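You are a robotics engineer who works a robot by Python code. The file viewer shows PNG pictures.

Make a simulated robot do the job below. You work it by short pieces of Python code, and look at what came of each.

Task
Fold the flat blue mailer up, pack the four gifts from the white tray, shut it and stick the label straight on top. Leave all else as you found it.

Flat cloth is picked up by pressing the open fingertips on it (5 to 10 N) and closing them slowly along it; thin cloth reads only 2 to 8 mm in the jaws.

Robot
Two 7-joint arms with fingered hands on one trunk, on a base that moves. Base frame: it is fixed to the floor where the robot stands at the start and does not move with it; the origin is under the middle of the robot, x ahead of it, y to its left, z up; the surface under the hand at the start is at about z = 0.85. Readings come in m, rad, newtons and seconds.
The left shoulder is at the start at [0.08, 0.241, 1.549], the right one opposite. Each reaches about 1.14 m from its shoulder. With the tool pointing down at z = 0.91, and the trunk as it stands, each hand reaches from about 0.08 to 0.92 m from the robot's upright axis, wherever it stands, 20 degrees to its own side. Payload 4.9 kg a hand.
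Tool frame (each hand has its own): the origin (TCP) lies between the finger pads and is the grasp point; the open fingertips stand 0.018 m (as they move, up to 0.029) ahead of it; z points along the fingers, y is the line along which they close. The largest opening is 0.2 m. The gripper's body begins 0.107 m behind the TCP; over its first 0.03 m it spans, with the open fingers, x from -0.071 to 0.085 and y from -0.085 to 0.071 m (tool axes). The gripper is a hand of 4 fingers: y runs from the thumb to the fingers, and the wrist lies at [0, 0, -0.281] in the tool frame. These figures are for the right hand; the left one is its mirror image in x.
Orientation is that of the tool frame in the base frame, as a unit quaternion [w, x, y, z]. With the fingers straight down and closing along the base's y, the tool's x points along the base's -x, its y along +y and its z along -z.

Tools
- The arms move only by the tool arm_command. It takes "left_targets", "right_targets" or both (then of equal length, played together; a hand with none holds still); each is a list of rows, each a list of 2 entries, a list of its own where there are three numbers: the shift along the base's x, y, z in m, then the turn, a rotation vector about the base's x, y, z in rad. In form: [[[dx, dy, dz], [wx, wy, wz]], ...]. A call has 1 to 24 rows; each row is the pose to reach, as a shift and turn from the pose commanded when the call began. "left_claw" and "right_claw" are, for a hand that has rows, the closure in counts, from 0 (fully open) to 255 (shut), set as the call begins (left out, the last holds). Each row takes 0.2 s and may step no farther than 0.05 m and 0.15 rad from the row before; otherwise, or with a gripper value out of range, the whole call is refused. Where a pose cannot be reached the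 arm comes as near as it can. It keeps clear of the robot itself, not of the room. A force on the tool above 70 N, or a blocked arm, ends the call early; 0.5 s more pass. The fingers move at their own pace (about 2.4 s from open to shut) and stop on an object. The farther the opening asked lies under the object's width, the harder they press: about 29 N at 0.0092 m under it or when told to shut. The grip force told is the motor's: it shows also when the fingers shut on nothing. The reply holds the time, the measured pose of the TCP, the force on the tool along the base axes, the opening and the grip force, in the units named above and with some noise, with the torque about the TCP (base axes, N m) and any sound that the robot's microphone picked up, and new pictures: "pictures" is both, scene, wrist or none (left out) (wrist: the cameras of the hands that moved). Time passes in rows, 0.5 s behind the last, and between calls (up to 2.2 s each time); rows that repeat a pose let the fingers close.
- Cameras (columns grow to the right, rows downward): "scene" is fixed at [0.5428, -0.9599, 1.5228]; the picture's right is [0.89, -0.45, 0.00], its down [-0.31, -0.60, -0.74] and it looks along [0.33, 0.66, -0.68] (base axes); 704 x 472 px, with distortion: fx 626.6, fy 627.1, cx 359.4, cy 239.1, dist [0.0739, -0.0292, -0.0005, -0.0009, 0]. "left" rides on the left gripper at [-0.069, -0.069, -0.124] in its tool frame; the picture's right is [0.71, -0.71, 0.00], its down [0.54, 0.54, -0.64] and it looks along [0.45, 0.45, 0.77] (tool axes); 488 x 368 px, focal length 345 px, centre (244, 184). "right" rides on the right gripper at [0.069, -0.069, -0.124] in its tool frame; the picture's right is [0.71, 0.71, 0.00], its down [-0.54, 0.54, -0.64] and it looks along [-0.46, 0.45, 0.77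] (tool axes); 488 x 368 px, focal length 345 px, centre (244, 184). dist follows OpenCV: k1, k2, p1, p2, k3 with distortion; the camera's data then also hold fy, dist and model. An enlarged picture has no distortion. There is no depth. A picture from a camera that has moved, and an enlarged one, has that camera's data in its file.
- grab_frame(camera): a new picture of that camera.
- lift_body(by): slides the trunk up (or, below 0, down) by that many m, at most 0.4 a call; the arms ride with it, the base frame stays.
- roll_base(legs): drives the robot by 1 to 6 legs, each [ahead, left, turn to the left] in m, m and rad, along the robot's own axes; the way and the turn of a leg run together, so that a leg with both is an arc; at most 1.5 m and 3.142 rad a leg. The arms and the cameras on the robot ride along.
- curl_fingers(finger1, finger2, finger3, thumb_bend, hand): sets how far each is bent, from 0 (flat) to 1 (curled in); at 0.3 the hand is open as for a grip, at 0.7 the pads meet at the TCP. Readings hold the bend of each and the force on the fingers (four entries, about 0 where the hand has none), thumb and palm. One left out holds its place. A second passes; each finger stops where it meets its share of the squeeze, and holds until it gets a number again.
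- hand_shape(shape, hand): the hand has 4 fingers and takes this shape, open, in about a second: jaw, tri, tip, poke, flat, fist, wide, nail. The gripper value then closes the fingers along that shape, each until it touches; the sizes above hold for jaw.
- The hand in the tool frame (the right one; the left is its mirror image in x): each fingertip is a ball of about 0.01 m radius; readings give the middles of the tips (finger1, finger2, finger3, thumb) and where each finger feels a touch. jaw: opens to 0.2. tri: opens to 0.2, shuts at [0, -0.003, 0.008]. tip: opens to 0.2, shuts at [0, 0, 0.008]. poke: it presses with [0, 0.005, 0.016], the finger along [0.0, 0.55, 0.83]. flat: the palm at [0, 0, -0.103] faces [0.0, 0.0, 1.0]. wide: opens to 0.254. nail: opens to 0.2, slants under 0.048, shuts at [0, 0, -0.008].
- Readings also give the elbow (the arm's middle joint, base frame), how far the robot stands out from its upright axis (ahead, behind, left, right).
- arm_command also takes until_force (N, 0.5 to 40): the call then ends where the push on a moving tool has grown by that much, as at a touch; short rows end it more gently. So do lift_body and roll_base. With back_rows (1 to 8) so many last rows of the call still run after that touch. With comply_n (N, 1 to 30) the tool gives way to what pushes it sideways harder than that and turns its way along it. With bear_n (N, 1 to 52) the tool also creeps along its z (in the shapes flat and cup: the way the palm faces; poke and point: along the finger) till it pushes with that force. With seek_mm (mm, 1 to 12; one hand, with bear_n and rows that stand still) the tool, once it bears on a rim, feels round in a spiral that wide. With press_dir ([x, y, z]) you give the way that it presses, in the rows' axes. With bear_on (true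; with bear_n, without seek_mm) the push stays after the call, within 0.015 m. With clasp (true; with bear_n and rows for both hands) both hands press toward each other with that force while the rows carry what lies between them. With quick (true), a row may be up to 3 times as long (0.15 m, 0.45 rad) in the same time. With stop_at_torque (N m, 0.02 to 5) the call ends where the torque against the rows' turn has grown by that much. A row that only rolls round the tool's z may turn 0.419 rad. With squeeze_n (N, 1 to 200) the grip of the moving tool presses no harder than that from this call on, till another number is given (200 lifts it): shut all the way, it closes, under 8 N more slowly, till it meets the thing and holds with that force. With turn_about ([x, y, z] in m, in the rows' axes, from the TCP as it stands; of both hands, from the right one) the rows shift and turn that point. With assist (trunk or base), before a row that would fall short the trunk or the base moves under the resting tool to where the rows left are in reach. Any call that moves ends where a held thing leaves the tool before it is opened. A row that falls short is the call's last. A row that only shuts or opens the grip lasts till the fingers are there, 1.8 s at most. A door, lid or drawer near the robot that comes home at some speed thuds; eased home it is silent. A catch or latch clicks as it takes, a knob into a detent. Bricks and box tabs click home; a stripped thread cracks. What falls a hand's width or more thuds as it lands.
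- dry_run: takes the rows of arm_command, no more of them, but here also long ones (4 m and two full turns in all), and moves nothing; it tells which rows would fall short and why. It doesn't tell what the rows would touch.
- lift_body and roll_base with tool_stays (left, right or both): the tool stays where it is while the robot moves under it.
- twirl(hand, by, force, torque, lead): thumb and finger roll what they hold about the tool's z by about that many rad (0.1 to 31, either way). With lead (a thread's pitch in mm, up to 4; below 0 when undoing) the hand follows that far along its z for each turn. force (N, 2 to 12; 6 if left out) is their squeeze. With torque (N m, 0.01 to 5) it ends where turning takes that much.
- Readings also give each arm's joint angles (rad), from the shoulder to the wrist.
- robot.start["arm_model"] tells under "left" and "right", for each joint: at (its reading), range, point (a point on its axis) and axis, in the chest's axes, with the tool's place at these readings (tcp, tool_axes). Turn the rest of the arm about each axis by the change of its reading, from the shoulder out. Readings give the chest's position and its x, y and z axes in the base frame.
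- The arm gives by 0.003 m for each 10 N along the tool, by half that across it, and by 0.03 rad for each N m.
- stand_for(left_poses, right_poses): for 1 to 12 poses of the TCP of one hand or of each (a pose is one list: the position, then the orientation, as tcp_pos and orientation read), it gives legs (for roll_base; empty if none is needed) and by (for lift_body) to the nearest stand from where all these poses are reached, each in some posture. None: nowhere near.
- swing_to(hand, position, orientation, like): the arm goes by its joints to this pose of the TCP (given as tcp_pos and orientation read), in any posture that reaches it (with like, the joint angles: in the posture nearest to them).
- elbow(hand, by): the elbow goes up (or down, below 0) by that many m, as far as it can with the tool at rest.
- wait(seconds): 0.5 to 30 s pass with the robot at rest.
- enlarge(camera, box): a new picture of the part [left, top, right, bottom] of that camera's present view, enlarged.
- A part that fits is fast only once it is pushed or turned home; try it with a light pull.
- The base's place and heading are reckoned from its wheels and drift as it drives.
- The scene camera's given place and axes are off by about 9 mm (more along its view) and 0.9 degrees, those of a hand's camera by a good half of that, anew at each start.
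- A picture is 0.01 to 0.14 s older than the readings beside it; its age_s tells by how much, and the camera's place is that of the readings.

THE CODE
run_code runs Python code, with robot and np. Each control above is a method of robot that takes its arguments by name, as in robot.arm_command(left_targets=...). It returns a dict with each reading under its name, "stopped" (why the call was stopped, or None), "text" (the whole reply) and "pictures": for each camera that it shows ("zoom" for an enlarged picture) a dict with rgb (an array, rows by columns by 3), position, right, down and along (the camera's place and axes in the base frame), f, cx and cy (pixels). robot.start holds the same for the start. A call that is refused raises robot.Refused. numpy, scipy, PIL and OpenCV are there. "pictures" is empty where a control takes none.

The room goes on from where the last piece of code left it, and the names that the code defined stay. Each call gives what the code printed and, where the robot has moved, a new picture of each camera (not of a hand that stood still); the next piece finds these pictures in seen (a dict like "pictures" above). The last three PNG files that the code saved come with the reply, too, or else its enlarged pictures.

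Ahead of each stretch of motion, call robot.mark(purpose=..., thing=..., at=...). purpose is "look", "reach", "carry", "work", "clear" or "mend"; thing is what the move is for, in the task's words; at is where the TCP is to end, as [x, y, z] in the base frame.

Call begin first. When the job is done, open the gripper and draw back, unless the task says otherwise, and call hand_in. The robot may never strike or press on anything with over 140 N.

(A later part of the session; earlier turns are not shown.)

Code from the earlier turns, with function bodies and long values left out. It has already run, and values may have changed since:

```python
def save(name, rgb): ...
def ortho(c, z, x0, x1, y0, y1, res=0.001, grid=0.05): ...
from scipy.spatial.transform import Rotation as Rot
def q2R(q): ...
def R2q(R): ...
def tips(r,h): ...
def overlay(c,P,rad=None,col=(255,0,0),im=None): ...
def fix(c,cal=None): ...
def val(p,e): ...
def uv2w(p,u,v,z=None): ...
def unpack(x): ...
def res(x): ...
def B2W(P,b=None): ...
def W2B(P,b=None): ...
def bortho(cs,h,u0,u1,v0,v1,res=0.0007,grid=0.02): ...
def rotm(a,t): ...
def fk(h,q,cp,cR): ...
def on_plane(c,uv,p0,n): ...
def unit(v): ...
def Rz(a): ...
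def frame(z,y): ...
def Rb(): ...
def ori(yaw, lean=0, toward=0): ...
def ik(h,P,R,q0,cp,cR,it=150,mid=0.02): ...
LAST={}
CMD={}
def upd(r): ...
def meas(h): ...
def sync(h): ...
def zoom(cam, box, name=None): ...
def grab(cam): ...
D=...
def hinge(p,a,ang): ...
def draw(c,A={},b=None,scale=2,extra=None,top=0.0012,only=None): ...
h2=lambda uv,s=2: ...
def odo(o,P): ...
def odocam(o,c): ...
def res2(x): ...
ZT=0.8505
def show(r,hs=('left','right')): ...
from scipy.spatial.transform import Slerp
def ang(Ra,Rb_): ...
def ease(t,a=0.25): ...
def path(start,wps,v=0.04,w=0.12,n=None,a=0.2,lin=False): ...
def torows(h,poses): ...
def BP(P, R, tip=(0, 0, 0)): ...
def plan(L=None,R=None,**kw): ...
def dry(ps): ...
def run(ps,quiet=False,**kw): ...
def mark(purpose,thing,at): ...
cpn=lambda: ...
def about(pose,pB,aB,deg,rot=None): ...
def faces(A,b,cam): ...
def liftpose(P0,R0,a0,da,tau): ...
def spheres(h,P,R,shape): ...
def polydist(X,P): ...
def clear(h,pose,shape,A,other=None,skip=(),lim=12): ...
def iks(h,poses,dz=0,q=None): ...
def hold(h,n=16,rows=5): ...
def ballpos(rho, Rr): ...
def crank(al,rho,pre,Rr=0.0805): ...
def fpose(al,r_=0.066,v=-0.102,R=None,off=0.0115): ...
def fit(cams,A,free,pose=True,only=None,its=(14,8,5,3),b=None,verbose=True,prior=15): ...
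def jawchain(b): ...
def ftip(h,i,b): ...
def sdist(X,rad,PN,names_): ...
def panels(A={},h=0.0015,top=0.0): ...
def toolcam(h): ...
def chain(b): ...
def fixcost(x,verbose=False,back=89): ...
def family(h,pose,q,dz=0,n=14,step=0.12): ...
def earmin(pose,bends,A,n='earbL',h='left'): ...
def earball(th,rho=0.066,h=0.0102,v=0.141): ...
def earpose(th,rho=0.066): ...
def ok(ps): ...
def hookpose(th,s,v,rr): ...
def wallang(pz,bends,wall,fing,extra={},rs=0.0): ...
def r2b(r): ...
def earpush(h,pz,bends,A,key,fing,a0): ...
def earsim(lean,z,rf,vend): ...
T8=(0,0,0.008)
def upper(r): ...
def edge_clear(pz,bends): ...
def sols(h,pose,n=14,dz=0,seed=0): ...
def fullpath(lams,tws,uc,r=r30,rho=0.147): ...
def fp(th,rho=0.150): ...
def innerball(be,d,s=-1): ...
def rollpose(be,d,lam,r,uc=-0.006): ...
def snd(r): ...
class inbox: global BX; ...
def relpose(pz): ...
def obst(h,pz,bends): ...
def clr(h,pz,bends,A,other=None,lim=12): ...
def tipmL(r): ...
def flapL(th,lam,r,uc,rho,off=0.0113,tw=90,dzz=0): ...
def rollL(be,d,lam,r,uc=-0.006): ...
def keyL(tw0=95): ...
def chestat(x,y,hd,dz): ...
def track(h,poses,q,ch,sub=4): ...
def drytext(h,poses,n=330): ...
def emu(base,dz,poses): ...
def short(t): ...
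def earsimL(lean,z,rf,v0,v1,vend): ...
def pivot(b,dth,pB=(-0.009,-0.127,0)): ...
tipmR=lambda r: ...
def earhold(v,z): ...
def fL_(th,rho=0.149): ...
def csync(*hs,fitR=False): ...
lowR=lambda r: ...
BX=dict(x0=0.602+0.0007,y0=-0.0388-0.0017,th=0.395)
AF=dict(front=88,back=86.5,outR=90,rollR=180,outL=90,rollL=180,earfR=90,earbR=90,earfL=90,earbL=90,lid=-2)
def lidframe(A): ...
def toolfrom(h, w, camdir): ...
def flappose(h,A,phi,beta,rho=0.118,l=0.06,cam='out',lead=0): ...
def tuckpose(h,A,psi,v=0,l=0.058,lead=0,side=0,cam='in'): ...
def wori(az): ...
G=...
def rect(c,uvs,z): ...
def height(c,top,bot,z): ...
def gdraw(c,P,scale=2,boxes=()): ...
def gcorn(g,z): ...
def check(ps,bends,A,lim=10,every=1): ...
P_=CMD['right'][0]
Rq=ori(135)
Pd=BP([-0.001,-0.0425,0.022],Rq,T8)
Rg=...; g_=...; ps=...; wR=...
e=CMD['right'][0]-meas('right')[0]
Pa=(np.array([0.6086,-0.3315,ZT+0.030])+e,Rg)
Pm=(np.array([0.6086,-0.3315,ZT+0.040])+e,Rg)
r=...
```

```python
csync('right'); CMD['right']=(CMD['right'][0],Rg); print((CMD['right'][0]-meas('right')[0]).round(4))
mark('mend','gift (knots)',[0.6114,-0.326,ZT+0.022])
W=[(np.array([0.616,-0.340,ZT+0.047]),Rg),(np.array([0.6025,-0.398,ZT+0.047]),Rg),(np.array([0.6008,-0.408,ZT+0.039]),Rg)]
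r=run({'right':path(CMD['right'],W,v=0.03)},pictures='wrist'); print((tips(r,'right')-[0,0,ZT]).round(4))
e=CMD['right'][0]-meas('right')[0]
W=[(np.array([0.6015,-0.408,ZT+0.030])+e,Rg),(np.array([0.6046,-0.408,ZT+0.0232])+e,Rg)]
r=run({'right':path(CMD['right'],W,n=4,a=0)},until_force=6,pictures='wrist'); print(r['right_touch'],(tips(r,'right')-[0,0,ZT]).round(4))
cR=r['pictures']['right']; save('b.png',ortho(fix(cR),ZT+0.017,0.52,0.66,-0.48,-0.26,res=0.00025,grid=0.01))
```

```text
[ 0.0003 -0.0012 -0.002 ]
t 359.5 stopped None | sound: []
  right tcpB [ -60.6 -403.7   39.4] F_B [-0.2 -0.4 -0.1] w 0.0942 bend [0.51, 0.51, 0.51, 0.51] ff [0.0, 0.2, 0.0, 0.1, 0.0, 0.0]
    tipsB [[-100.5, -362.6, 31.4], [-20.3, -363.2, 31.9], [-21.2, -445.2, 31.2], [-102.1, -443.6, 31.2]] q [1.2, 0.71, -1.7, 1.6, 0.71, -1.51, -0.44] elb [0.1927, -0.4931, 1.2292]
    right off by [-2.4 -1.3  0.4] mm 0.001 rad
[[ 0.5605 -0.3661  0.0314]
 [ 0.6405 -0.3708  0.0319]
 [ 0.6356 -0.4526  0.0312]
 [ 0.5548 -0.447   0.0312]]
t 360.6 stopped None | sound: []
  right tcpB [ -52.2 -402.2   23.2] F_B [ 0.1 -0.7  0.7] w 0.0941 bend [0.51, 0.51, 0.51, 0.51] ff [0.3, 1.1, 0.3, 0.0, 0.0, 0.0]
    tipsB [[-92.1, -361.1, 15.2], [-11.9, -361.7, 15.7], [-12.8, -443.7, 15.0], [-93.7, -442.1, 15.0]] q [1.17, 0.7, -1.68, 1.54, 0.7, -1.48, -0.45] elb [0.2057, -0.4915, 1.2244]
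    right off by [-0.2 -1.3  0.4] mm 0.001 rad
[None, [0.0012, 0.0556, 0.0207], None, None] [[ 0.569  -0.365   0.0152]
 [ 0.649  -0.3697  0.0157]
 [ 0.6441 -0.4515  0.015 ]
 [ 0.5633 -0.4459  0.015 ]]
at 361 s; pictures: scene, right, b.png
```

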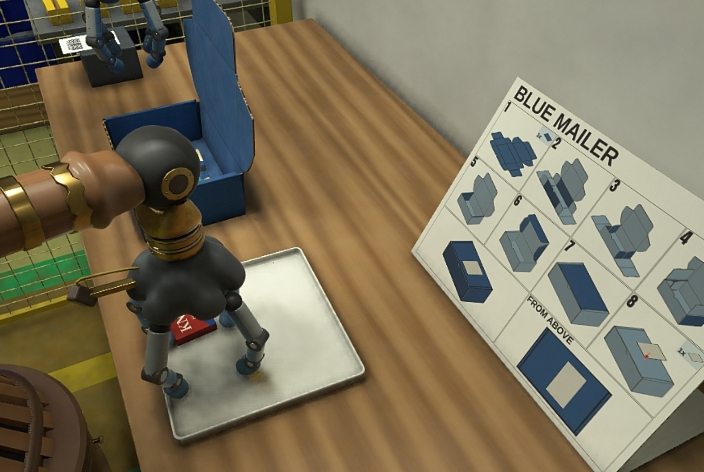

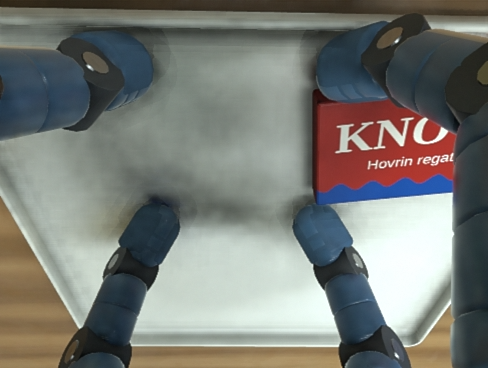

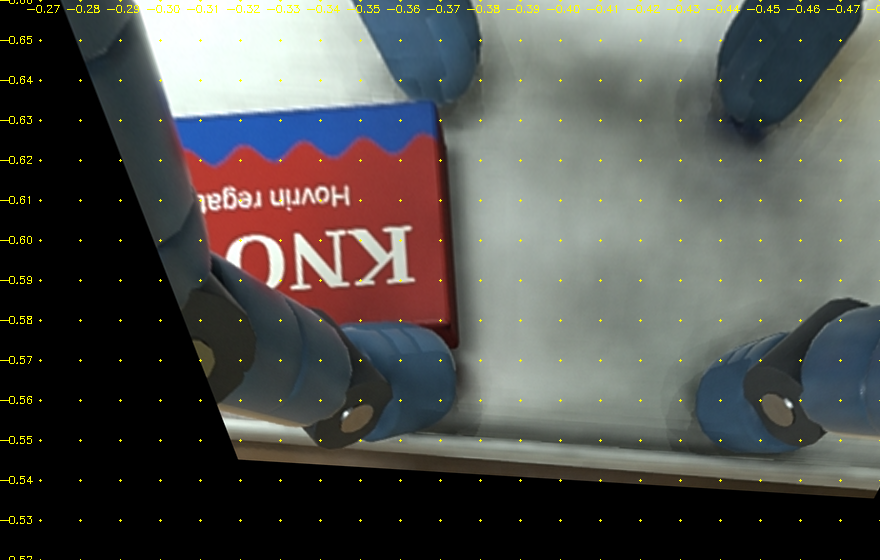

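```python
P_=CMD['right'][0]
W=[(P_+[0.0004,0.008,0.0015],Rg),(P_+[0.003,0.045,0.0015],Rg),(P_+[0.0048,0.079,0.0012],Rg)]
r=run({'right':path(CMD['right'],W,n=8)},pictures='both'); print(r['right_touch'],(tips(r,'right')-[0,0,ZT]).round(4))
cR=r['pictures']['right']; save('b.png',ortho(fix(cR),ZT+0.017,0.52,0.66,-0.42,-0.22,res=0.00025,grid=0.01))
```

```text
t 362.5 stopped None | sound: []
  right tcpB [ -52.7 -320.8   22.7] F_B [-0.5 -1.4 -0.4] w 0.0941 bend [0.51, 0.51, 0.51, 0.51] ff [0.1, 0.1, 0.2, 0.0, 0.1, 0.0]
    tipsB [[-92.7, -279.7, 14.6], [-12.5, -280.4, 15.0], [-13.3, -362.3, 14.6], [-94.3, -360.8, 14.7]] q [1.09, 0.66, -1.7, 1.6, 0.65, -1.52, -0.32] elb [0.2218, -0.4616, 1.2138]
    right off by [-1.6  0.9 -1.3] mm 0.004 rad
Traceback (most recent call last):
  File "code191", line 3, in <module>
    r=run({'right':path(CMD['right'],W,n=8)},pictures='both'); print(r['right_touch'],(tips(r,'right')-[0,0,ZT]).round(4))
                                                                     ~^^^^^^^^^^^^^^^
KeyError: 'right_touch'
at 363 s; pictures: scene, right
```

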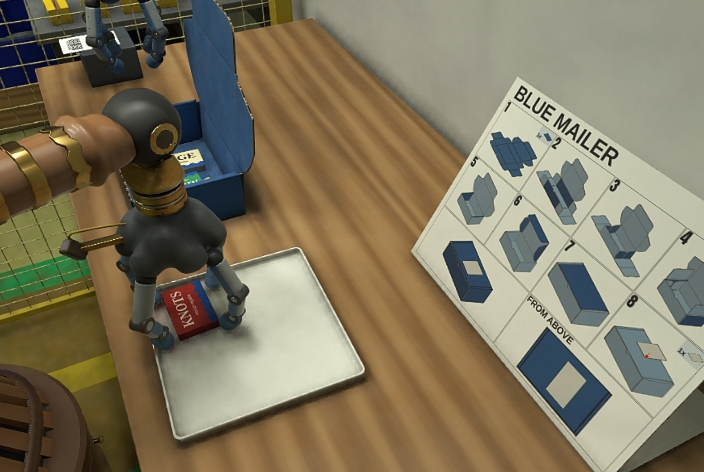

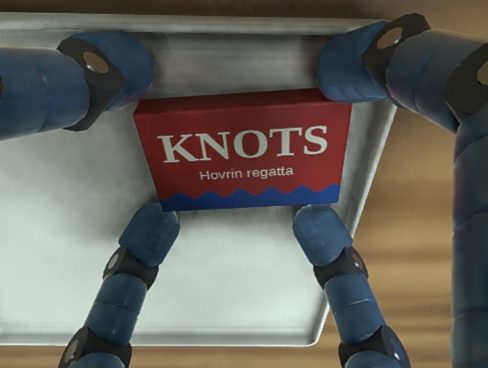

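```python
Pg=(CMD['right'][0]+[0.002,0.001,0],Rg)
mark('reach','gift (knots)',Pg[0])
r=run({'right':[Pg]*3},right_claw=205,squeeze_n=14,pictures='wrist'); print(r.get('right_touch'))
save('a.png',r['pictures']['right']['rgb'])
if min(np.array(r['right_finger forces'])[[0,1,2,4]])>5 and max(t[2] for t in r['right_touch'])<0.0135:
    P_=CMD['right'][0]
    wR=[(P_+[0.003,0.0,0.04],wori(46)),(np.array([0.612,-0.29,ZT+0.105]),wori(68)),BP([-0.04,-0.15,0.134],ori(108)),BP([-0.012,-0.02,0.13],ori(133)),BP([-0.002,0.039,0.10],Rq),BP([-0.001,0.040,0.044],Rq)]
    ps={'right':path(CMD['right'],wR,v=0.04,w=0.14)}; g_=ok(ps); check(ps,{'left':0.57,'right':0.55},AF,lim=6)
    if g_:
        mark('carry','gift (knots)',BP([0,0.041,0.027],Rq,T8)[0])
        r=run(ps,pictures='both'); snd(r); print(r.get('right_touch'))
```

```text
t 363.6 stopped None | sound: []
  right tcpB [ -49.9 -320.1   23.2] F_B [-0.2 -0.5 -0.1] w 0.0783 bend [0.57, 0.56, 0.57, 0.54] ff [8.9, 10.2, 9.7, 0.1, 11.0, 0.1]
    tipsB [[-83.4, -291.1, 17.0], [-14.6, -291.2, 16.1], [-15.5, -347.7, 16.6], [-83.5, -353.3, 16.8]] q [1.08, 0.66, -1.69, 1.59, 0.65, -1.52, -0.32] elb [0.2194, -0.4622, 1.2096]
    right off by [-0.7  0.6 -0.8] mm 0.004 rad
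[[0.042, 0.0012, 0.0089], [0.0009, 0.0403, 0.007], [-0.0408, 0.0006, 0.0128], [-0.0048, -0.0422, 0.0068]]
19 rows: ok
  0 ['r:f1.2-tray -10']
  1 ['r:f1.2-tray 2']
t 368.3 stopped None | sound: []
  right tcpB [-1.7 38.7 44.7] F_B [ 0.3  0.4 -1.4] w 0.078 bend [0.56, 0.56, 0.57, 0.54] ff [13.9, 15.0, 13.7, 0.0, 14.9, 0.0]
    tipsB [[-31.6, 3.8, 37.7], [-32.8, 72.8, 37.7], [26.6, 72.8, 38.0], [31.7, 5.3, 38.1]] q [0.16, 0.89, -1.62, 1.31, 0.9, -1.36, -1.26] elb [0.4418, -0.2983, 1.2851]
    right off by [-0.7 -1.3  0.7] mm 0.009 rad
sound: []
[[0.0412, 0.0003, 0.008], [0.0012, 0.0414, 0.0072], [-0.0413, -0.0004, 0.0103], [-0.0051, -0.0432, 0.0063]]
at 368 s; pictures: scene, right, a.png
```

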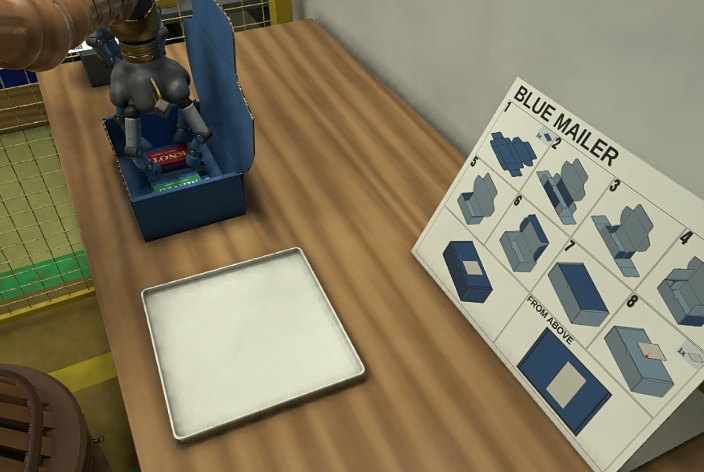

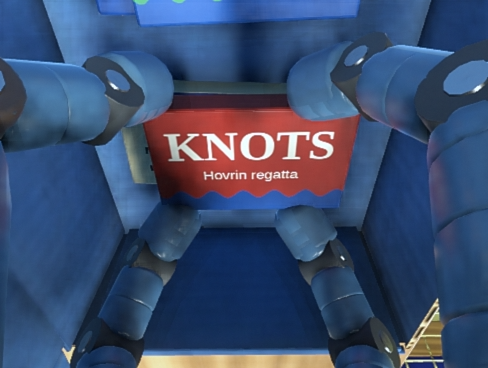

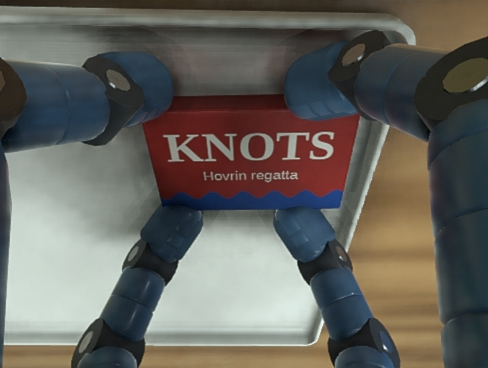

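```python
def back(pz,d): return (pz[0]-pz[1][:,2]*d,pz[1])
def seq(wps,start,k=3):
    out=[]; s=start
    for w in wps: out+=path(s,[w],n=k,a=0); s=w
    return out
up=BP([0,0.02,0.14],Rq); 
for side in(0,-20,-35):
  for cam in('right','in'):
    T=[tuckpose('right',AF,p,v=-0.03,side=side,cam=cam) for p in(0,15,30,45,60,75,90)]
    W=[up,BP([0.01,-0.01,0.3],Rq),back(T[0],0.05)]+T
    print(side,cam,drytext('right',W,400))
for cam in('out','up','in','down'):
    F=[flappose('left',AF,p,50,cam=cam) for p in(0,20,40,60,80,90)]+[flappose('left',dict(AF,lid=l_),92,b_,cam=cam) for l_,b_ in((10,46),(25,42),(40,38))]
    print('L',cam,drytext('left',[back(F[0],0.06)]+F,400))
```

```text
0 right every row is in reach
0 in every row is in reach
-20 right every row is in reach
-20 in every row is in reach
-35 right every row is in reach
-35 in every row is in reach
L out left hand would fall short: row 6, 7, 8, 9, 10 (row 6: the arm would meet the other arm; short by 0.007 m and 0.105 rad; another posture of the arm reaches the last pose; with assist the robot looks for a place from which the rows are in reach)
L up left hand would fall short: row 6, 7, 8, 9, 10 (row 6: the arm would meet the other arm; short by 0.009 m and 0.14 rad; the last pose is in reach with the trunk moved by -0.05 m; with assist the robot looks for a place from which the rows are in reach)
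L in left hand would fall short: row 6, 7, 8, 9, 10 (row 6: the arm would meet the other arm; short by 0.008 m and 0.122 rad; another posture of the arm reaches the last pose; with assist the robot looks for a place from which the rows are in reach)
L down left hand would fall short: row 6, 7, 8, 9, 10 (row 6: the arm would meet the other arm; short by 0.008 m and 0.105 rad; another posture of the arm reaches the last pose; with assist the robot looks for a place from which the rows are in reach)
at 368 s; pictures: scene
```

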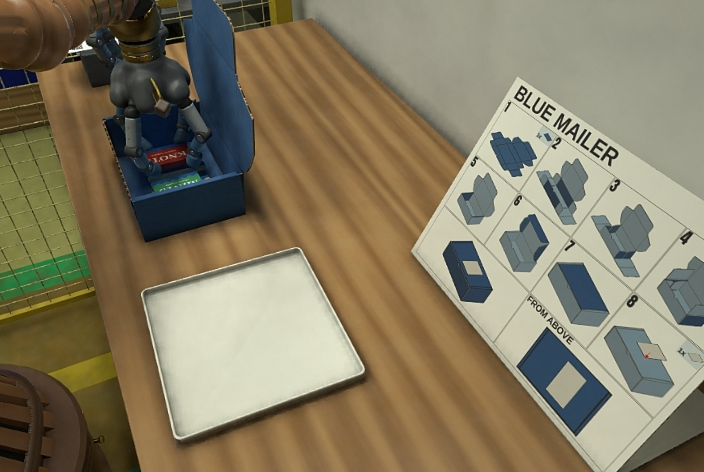

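```python
AT=dict(AF,tuck=45)
def flapclear(h,A,phi,beta,rho,l,lead=0):
    A2=dict(A,dustL=phi,dustR=phi); pz=flappose(h,A2,phi,beta,rho,l,lead=lead); X,rad,N=spheres(h,*pz,[0.69]*4); Xb=W2B(X); best=(99,'')
    for n,P in panels(A2).items():
        if n.startswith('dust'): continue
        dd=(polydist(Xb,P)-0.0015-rad)*1e3; i=dd.argmin()
        if dd[i]<best[0]: best=(round(dd[i],1),N[i]+'-'+n)
    return best
for lid in(-3.5,15,30,40,45,50,55):
    res=[]
    for rho,l in((0.118,0.06),(0.125,0.055),(0.125,0.045),(0.13,0.05),(0.11,0.05)):
        o=max([(flapclear('left',dict(AT,lid=lid),92,b_,rho,l),b_) for b_ in range(20,66,3)])
        res.append((o[0][0].item() if hasattr(o[0][0],'item') else o[0][0],o[0][1],o[1]))
    print('alpha',180-88-lid,res)
T=[tuckpose('right',AF,p,v=-0.02,cam='right',lead=ld) for p,ld in((0,15),(25,20),(60,10),(90,-5))]
def fl(h): return [flappose(h,AF,p,50) for p in(0,25,50,75,90)]+[flappose(h,dict(AF,lid=l_),92,b_) for l_,b_ in((10,48),(25,44),(42,38))]
FR=fl('right'); FL=fl('left')
WR=[up,BP([0.01,-0.01,0.3],Rq)]+T+[back(T[-1],0.07),back(FR[0],0.07)]+FR
WL=[back(FL[0],0.075)]*8+FL
rr=robot.dry_run(left_targets=torows('left',WL),right_targets=torows('right',WR)); print(rr['text'].split('\n')[0][:900])
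```

```text
alpha 95.5 [(40.1, 'f3.1-tuck', 65), (31.6, 'f3.1-tuck', 65), (24.5, 'f3.1-tuck', 65), (24.5, 'f3.1-tuck', 65), (34.4, 'f3.2-lid', 65)]
alpha 77 [(40.1, 'f3.1-tuck', 65), (31.6, 'f3.1-tuck', 65), (24.5, 'f3.1-tuck', 65), (24.5, 'f3.1-tuck', 65), (34.4, 'f3.2-lid', 65)]
alpha 62 [(31.2, 'f3.0-tuck', 56), (30.5, 'f2.0-front', 65), (24.5, 'f3.1-tuck', 65), (24.5, 'f3.1-tuck', 65), (29.8, 'f3.0-tuck', 56)]
alpha 52 [(16.0, 'f2.0-front', 44), (16.3, 'f3.0-tuck', 50), (15.7, 'f3.0-tuck', 56), (15.7, 'f3.0-tuck', 56), (14.5, 'f2.0-front', 44)]
alpha 47 [(7.3, 'f3.0-tuck', 35), (9.7, 'f2.1-front', 44), (8.1, 'f2.0-front', 50), (9.3, 'f3.0-tuck', 50), (6.0, 'f2.0-front', 38)]
alpha 42 [(-0.2, 'f2.1-front', 29), (1.5, 'f2.1-front', 38), (0.3, 'f2.0-front', 44), (2.1, 'f2.1-front', 44), (-1.4, 'f3.0-tuck', 32)]
alpha 37 [(-7.7, 'f2.0-front', 65), (-7.6, 'f3.0-tuck', 29), (-7.8, 'f2.1-front', 38), (-6.2, 'f2.1-front', 38), (-7.0, 'f2.0-front', 65)]
left hand would fall short: row 16 (row 16: joint 3 at its end (1 is at the shoulder); short by 0.029 m and 0.14 rad; another posture of the arm reaches the last pose; with assist the robot looks for a place from which the rows are in reach)
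at 368 s; pictures: scene
```

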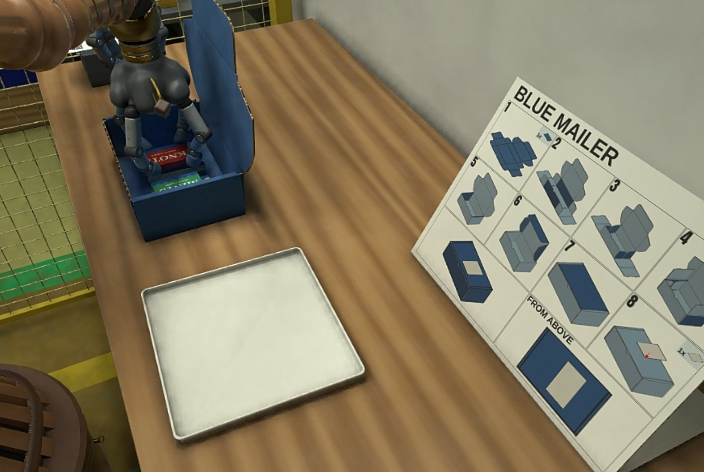

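```python
Pd=BP([0.003,0.0415,0.022],Rq,T8)
r=run({'right':path(CMD['right'],[Pd],n=4,a=0)},until_force=3); snd(r)
if r['stopped']:
    csync('right'); CMD['right']=(CMD['right'][0],Pd[1])
    T0=tuckpose('right',AF,0,v=-0.015,cam='right',lead=15); Pv=(T0[0]+[0,0,0.042],T0[1])
    wR=[BP([0.002,0.040,0.085],Rq),BP([0.003,0.028,0.19],Rq),BP([0.022,0.005,0.31],ori(135,5,180)),BP([0.06,-0.01,0.352],ori(135,8,180)),Pv]
    pr=[CMD['right']]+path(CMD['right'],wR,v=0.04,w=0.14); n=len(pr)
    FL0=flappose('left',AF,0,50,0.122,0.057); Lp=back(FL0,0.075)
    pl=[CMD['left']]*3+path(CMD['left'],[BP([0.02,0.265,0.2],Rb().T@Slerp([0,1],Rot.from_matrix([CMD['left'][1],Lp[1]]))(0.4).as_matrix()),Lp],v=0.04,w=0.14,n=20)
    n=max(len(pl),len(pr)); pr=[CMD['right']]+path(CMD['right'],wR,n=n-1)
    ps={'right':pr,'left':pl}; print(max(ang(a[1],b[1]) for a,b in zip(pl,pl[1:]))); g_=ok(ps); check(ps,{'left':0.57,'right':0.51},AF,lim=8)
    iks('left',pl[5::5],q=LAST['left_joint angles'])
```

```text
t 369.7 stopped stopped in row 4 (right hand): the force on the tool changed by as much as was asked; the commanded pose now lies on the row's line, as far along as the tool got | sound: []
  right tcpB [ 1.8 39.8 36.6] F_B [-0.6  1.   0.7] w 0.0778 bend [0.56, 0.56, 0.57, 0.54] ff [14.0, 15.6, 14.1, 0.0, 15.8, 0.0]
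    tipsB [[-28.1, 5.0, 29.8], [-27.8, 74.9, 30.3], [30.2, 73.9, 29.7], [35.2, 6.5, 29.9]] q [0.14, 0.88, -1.62, 1.28, 0.91, -1.34, -1.28] elb [0.4421, -0.2937, 1.2831]
    right off by [-1.2 -1.7  6.6] mm 0.007 rad
sound: ["stopped in row 4 (right hand): the force on the tool changed by as much as was asked; the commanded pose now lies on the row's line, as far along as the tool got"]
0.1888770661615888
23 rows: ok
   left dz 0 err 0.000 margin 0.56 [ 1.24  1.05 -1.89  1.97  0.91 -1.45 -0.08] elbow [0.43 0.57 1.33]
   left dz 0 err 0.000 margin 0.42 [ 1.45  1.28 -2.07  2.09  0.9  -0.88 -0.91] elbow [0.37 0.65 1.42]
   left dz 0 err 0.000 margin 0.33 [ 1.53  1.18 -1.93  1.87  1.61 -0.76 -2.52] elbow [0.33 0.65 1.39]
   left dz 0 err 0.162 margin 0.00 [ 1.24  0.76 -1.25  1.47  1.58 -1.55 -3.  ] elbow [0.4  0.51 1.26]
at 370 s; pictures: scene, right
```

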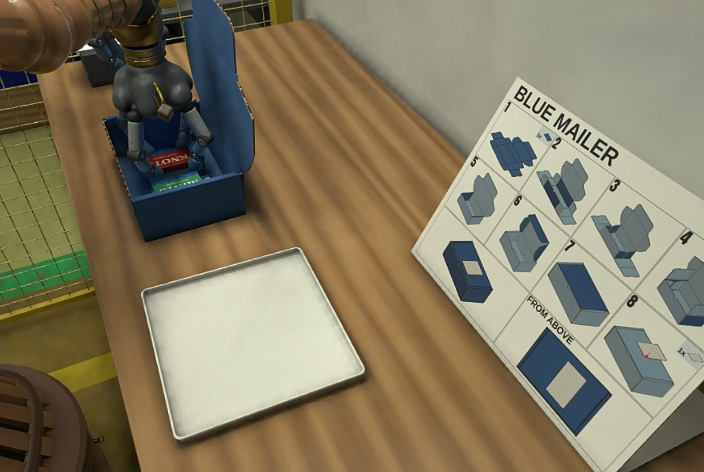

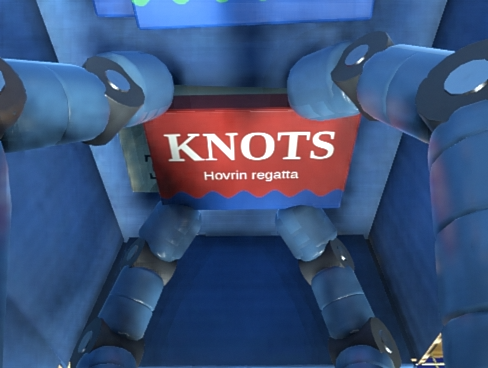

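```python
pr=[CMD['right']]+path(CMD['right'],wR,v=0.04,w=0.14); ps={'right':pr}; g_=ok(ps); check(ps,{'left':0.57,'right':0.51},AF,lim=8)
if g_:
    mark('reach','mailer (tuck flap)',T0[0])
    r=run(ps,right_claw=163,pictures='both'); snd(r)
    cR=r['pictures']['right']; cS=r['pictures']['scene']; cL=grab('left')
    A_,b_=fit([cR,cS,cL],AF,['lid','tuck','dustL','dustR'])
    save('a.png',draw(cR,A_,b_)); save('b.png',draw(cS,A_,b_)[0:560,100:700])
```

```text
13 rows: ok
t 373.6 stopped None | sound: []
  right tcpB [105.4 -15.5 347.9] F_B [0.3 0.6 0.4] w 0.0937 bend [0.52, 0.52, 0.52, 0.51] ff [0.0, 0.0, 0.1, 0.0, 0.0, 0.0]
    tipsB [[68.9, -55.3, 332.9], [69.7, 24.1, 333.3], [144.5, 22.9, 346.5], [146.0, -55.0, 346.5]] q [0.26, 1.21, -1.39, 1.6, 1.06, -1.67, -1.26] elb [0.5005, -0.3722, 1.4155]
    right off by [ 0.6 -0.5  0.1] mm 0.004 rad
sound: []
fit {'x0': 0.6795, 'y0': -0.0115, 'th': -0.0474} {'lid': -3.9, 'tuck': 0.9, 'dustL': 1.4, 'dustR': 1.1} n 359 med 0.96 mm
at 374 s; pictures: scene, right, a.png, b.png
```

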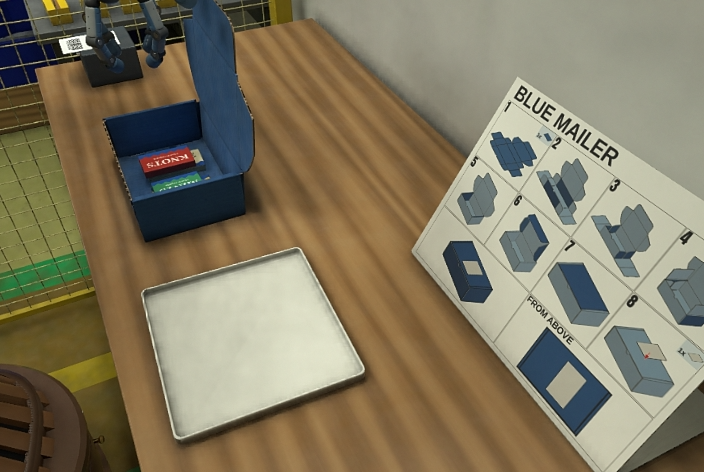

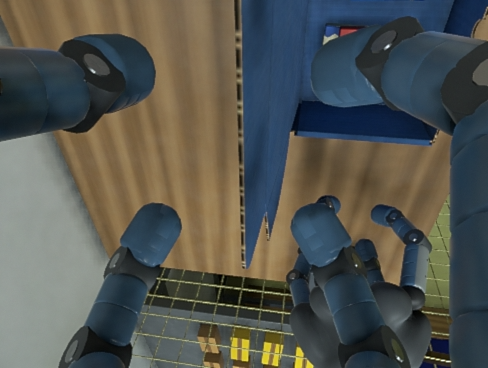

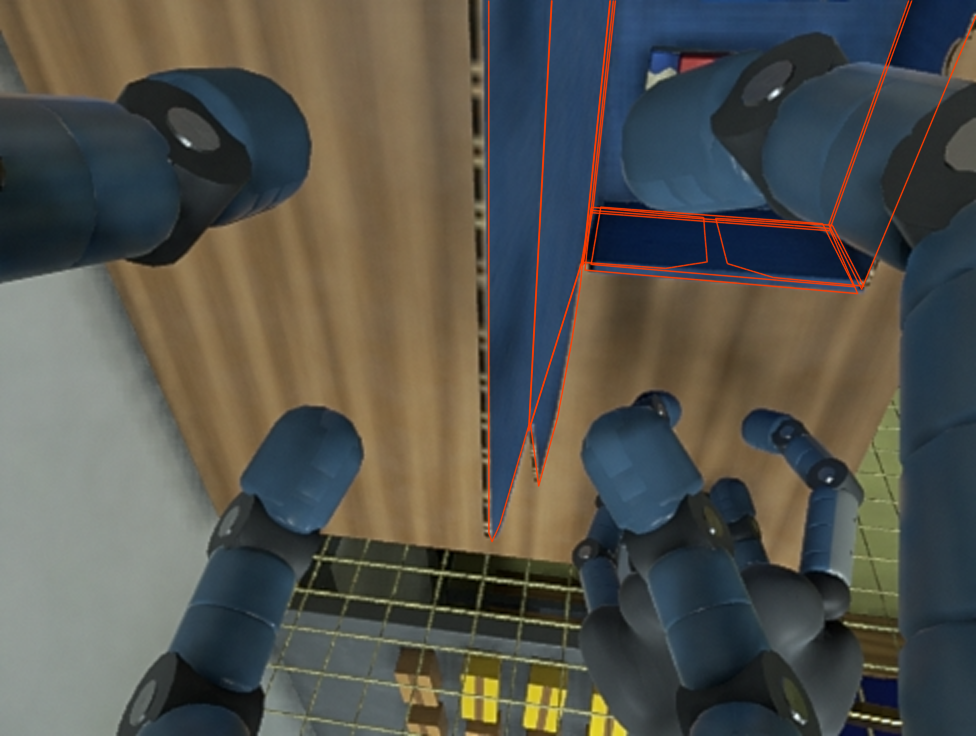

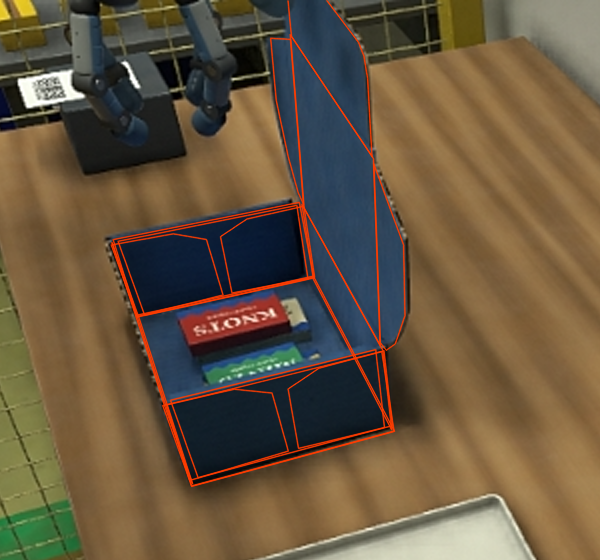

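```python
BX.update(x0=0.6795,y0=-0.0105,th=-0.048); AF.update(lid=-3.7)
def tk(psi,lead,bias):
    P,R=tuckpose('right',AF,psi,v=-0.012,l=0.057,cam='right',lead=lead); Hh,rh,dh=lidframe(AF)
    d=unit(P+R@np.array(T8)-B2W(Hh+[0,-0.012,0])); return (P-d*bias,R)
T0=tk(0,15,0)
r=run({'right':path(CMD['right'],[T0],n=3)},right_claw=222,quiet=True)
r=run({'right':[T0]*2},right_claw=255,squeeze_n=28,pictures='wrist'); print(r.get('right_touch'))
mark('work','mailer (tuck flap)',tk(88,0,0)[0])
W=[tk(4,18,0.003),tk(10,21,0.005),tk(17,22,0.006),tk(25,21,0.0055),tk(35,18,0.004)]
ps={'right':path(CMD['right'],W,n=8)}
if ok(ps) and min(np.array(r['right_finger forces'])[[0,1,2,4]])>3:
    r=run(ps,pictures='both'); snd(r); print(r.get('right_touch'))
    cR=r['pictures']['right']; cS=r['pictures']['scene']; cL=grab('left')
    save('a.png',draw(cR,dict(AF,tuck=35))); save('b.png',draw(cS,dict(AF,tuck=35))[0:560,100:700])
```

```text
t 376.8 stopped None | sound: []
  right tcpB [104.7 -11.4 304.4] F_B [ 0.2 -0.9 -0.8] w 0.009 bend [0.7, 0.7, 0.7, 0.68] ff [24.1, 25.2, 25.5, 0.1, 24.2, 0.0]
    tipsB [[97.3, -18.3, 295.6], [98.4, -4.3, 295.9], [114.0, -4.9, 298.3], [113.4, -19.2, 299.5]] q [0.26, 1.17, -1.44, 1.56, 1.02, -1.61, -1.27] elb [0.4953, -0.3621, 1.4034]
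    right off by [-0.8  0.6 -0.4] mm 0.006 rad
[[0.0068, -0.0009, 0.0088], [-0.0014, 0.0072, 0.0102], [-0.005, 0.0014, 0.0053], [0.0017, -0.0056, 0.005]]
8 rows: ok
t 378.9 stopped None | sound: []
  right tcpB [ 67.8 -11.6 290.6] F_B [-0.3 -0.2  0. ] w 0.0089 bend [0.7, 0.7, 0.7, 0.68] ff [30.4, 29.1, 28.3, 0.1, 27.7, 0.0]
    tipsB [[67.3, -18.5, 279.1], [68.1, -4.5, 280.1], [79.0, -5.0, 291.5], [77.8, -19.4, 292.1]] q [0.46, 1.06, -1.8, 2.02, 0.2, -1.5, -0.88] elb [0.4333, -0.4198, 1.3418]
    right off by [ 0.3  0.4 -0.7] mm 0.009 rad
sound: []
[[0.0074, -0.0009, 0.0116], [-0.0008, 0.0072, 0.0114], [-0.0051, 0.0007, 0.0065], [0.0018, -0.0071, 0.0057]]
at 379 s; pictures: scene, right, a.png, b.png
```

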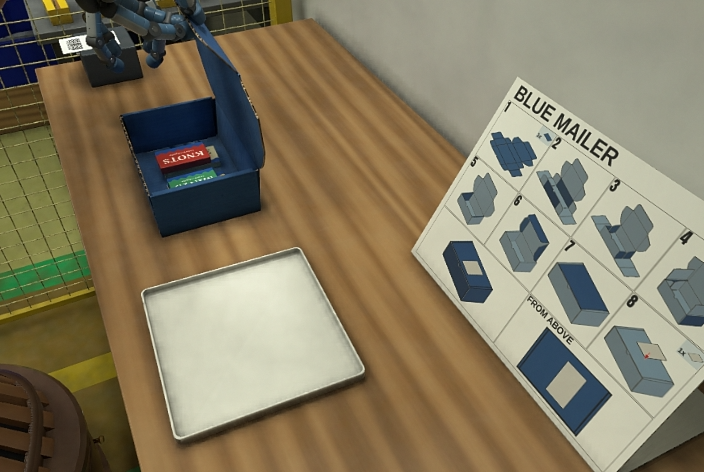

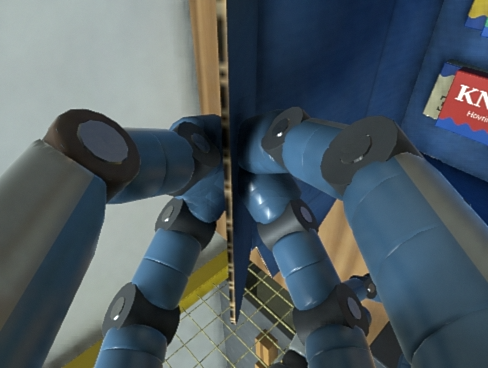

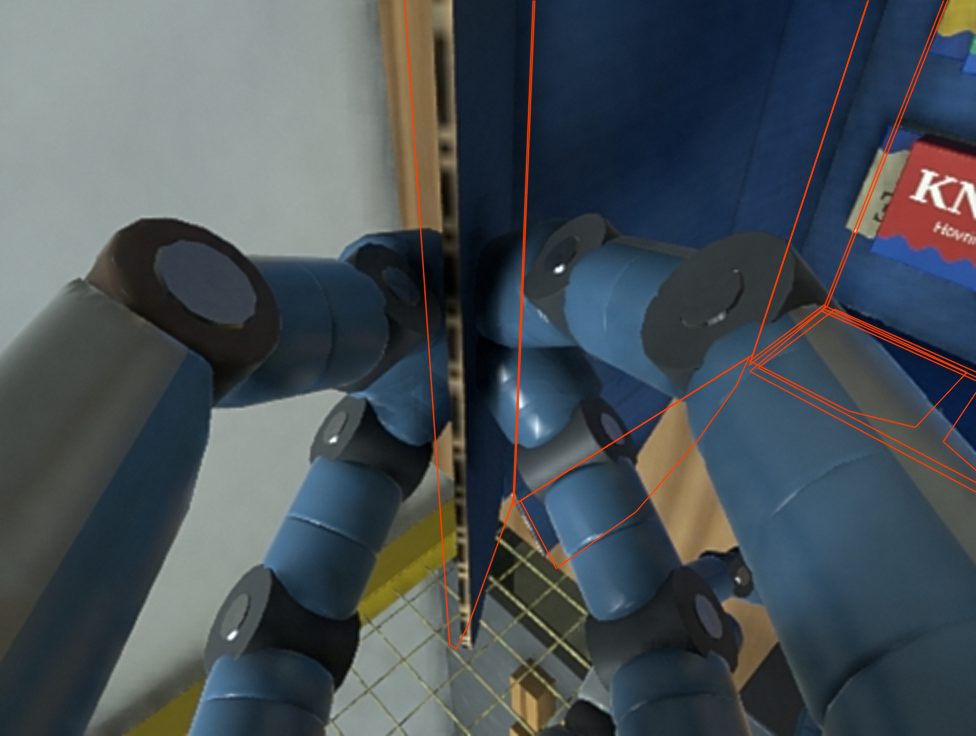

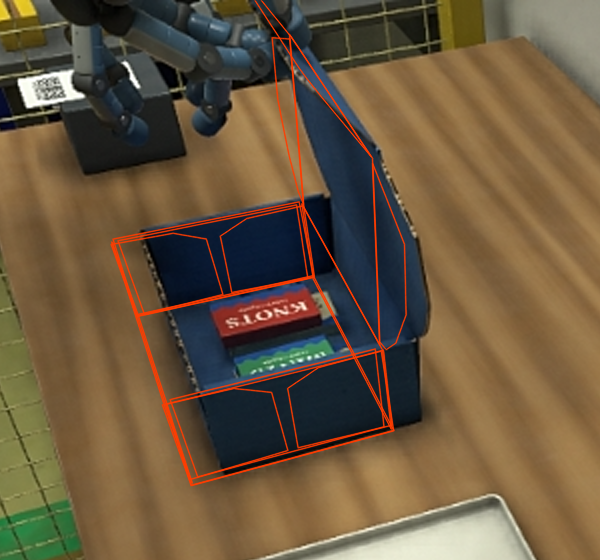

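```python
b0=dict(BX,x0=BX['x0']+0.026,y0=BX['y0']-0.001)
A_,b_=fit([cR,cS,cL],dict(AF,lid=4,tuck=40),['lid','tuck','back','pitch'],b=b0)
A_,b_=fit([cR,cS,cL],A_,['lid','tuck','back','pitch'],b=b_,its=(5,3))
save('a.png',draw(cR,A_,b_)); save('b.png',draw(cS,A_,b_)[0:560,100:700]); save('c.png',draw(cL,A_,b_))
with inbox(b_):
    Hh,rh,dh=lidframe(A_); X=W2B(tips(r,'right')).mean(0)-Hh-D['Lid']*rh; print('pinch l',np.hypot(X@rh,X@dh),'psi',np.degrees(np.arctan2(X@dh,X@rh)))
```

```text
fit {'x0': 0.7075, 'y0': -0.013, 'th': -0.0614} {'lid': 1.5, 'tuck': 36.3, 'back': 91.9, 'pitch': 1.9} n 366 med 1.25 mm
fit {'x0': 0.7075, 'y0': -0.013, 'th': -0.0615} {'lid': 1.4, 'tuck': 36.4, 'back': 92.0, 'pitch': 2.0} n 367 med 1.25 mm
pinch l 0.05159994555976277 psi 25.889554878023965
at 379 s; pictures: a.png, b.png, c.png
```

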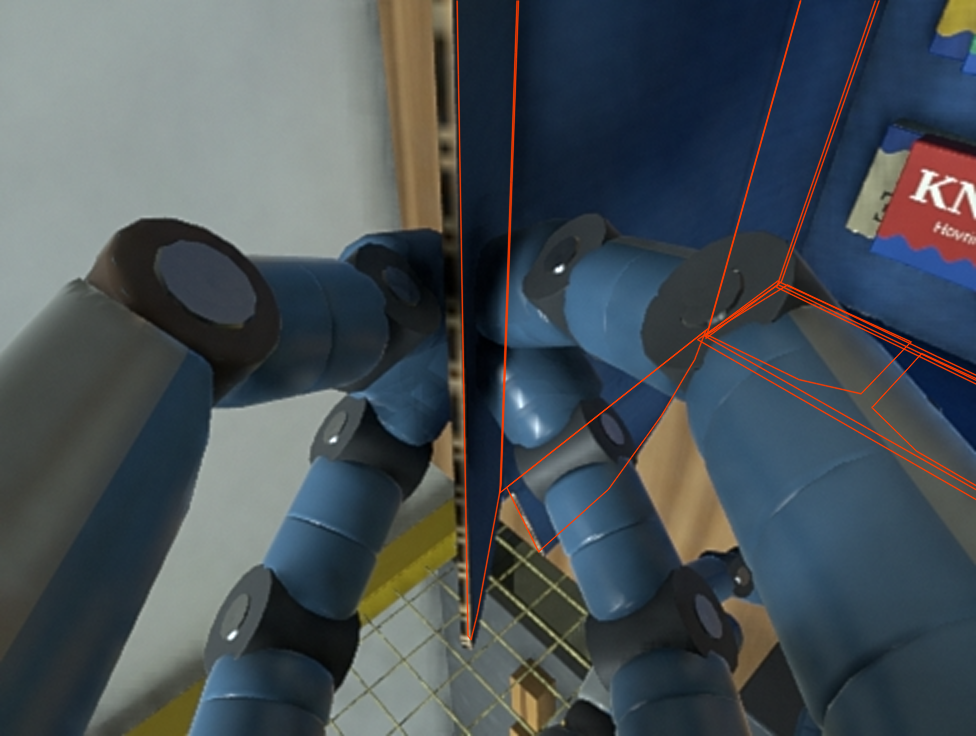

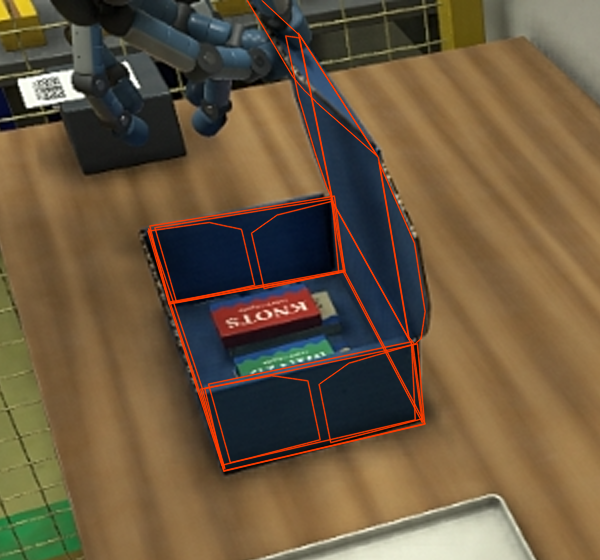

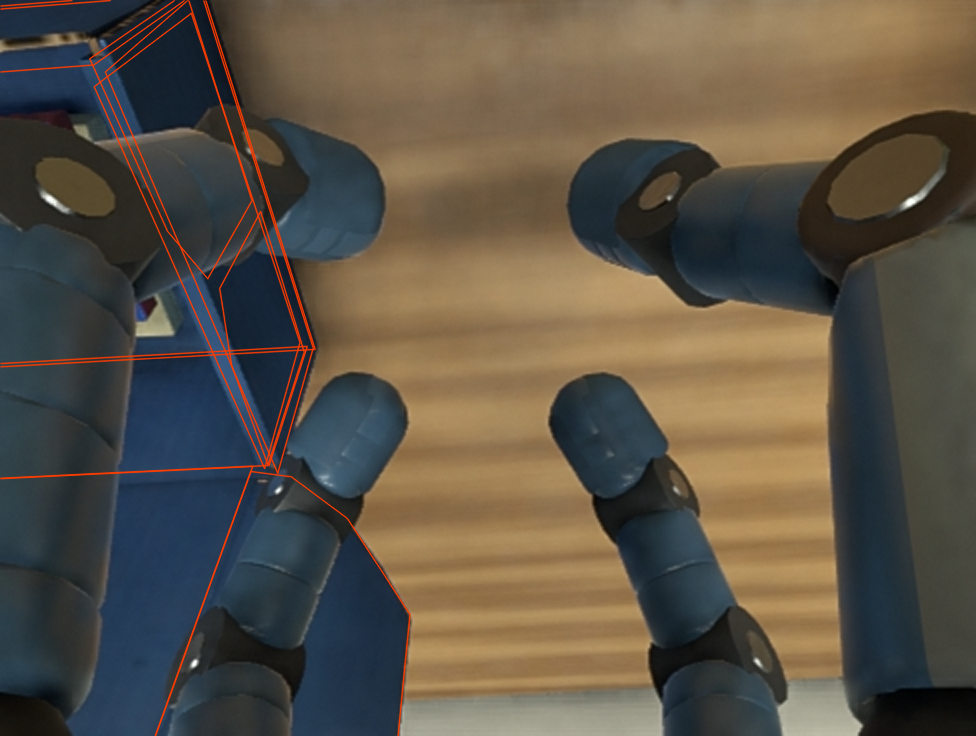

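```python
BX.update(b_); Ec=panels(A_)['tuck'][0].copy(); Ec[1]=0; print(Ec)
X=W2B(tips(r,'right')).mean(0)-Ec; print(np.hypot(X[0],X[2]),np.degrees(np.arctan2(X[2],X[0])))
P0=CMD['right']; W=[]
for k in range(1,6):
    P,R=about(P0,Ec,[0,-1,0],10*k,rot=9.2*k); W.append((P-[0,0,0.001],R))
ps={'right':path(CMD['right'],W,n=9)}; g_=ok(ps)
check(ps,{'left':0.57,'right':0.69},dict(A_,tuck=-60),lim=10,every=2)
if g_:
    r=run(ps,pictures='both'); snd(r); print(r.get('right_touch'))
    cR=r['pictures']['right']; cS=r['pictures']['scene']; cL=grab('left')
    A_,b_=fit([cR,cS,cL],dict(AF,back=89,lid=2,tuck=86),['lid','tuck','back'])
    save('a.png',draw(cR,A_,b_)); save('b.png',draw(cS,A_,b_)[0:560,100:700])
```

```text
[0.0785 0.     0.241 ]
0.05581722100296227 126.73451750464847
9 rows: ok
t 381.1 stopped None | sound: []
  right tcpB [ 14.7  -9.5 242.2] F_B [0.5 1.6 3.1] w 0.0089 bend [0.7, 0.7, 0.7, 0.68] ff [30.5, 28.8, 32.4, 0.0, 29.3, 0.0]
    tipsB [[21.8, -16.3, 234.3], [22.4, -2.4, 235.0], [21.7, -2.8, 250.8], [20.6, -17.2, 250.4]] q [0.41, 0.89, -2.24, 1.71, -0.9, -1.6, -0.39] elb [0.3957, -0.3797, 1.2648]
    right off by [-0.2  0.8 -0.4] mm 0.011 rad
sound: []
[[0.0075, -0.001, 0.0096], [-0.0009, 0.0064, 0.008], [-0.0049, 0.0005, 0.0065], [0.002, -0.0073, 0.0061]]
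fit {'x0': 0.7142, 'y0': -0.0041, 'th': -0.0522} {'lid': 4.6, 'tuck': 82.6, 'back': 89.4} n 321 med 1.13 mm
at 381 s; pictures: scene, right, a.png, b.png
```

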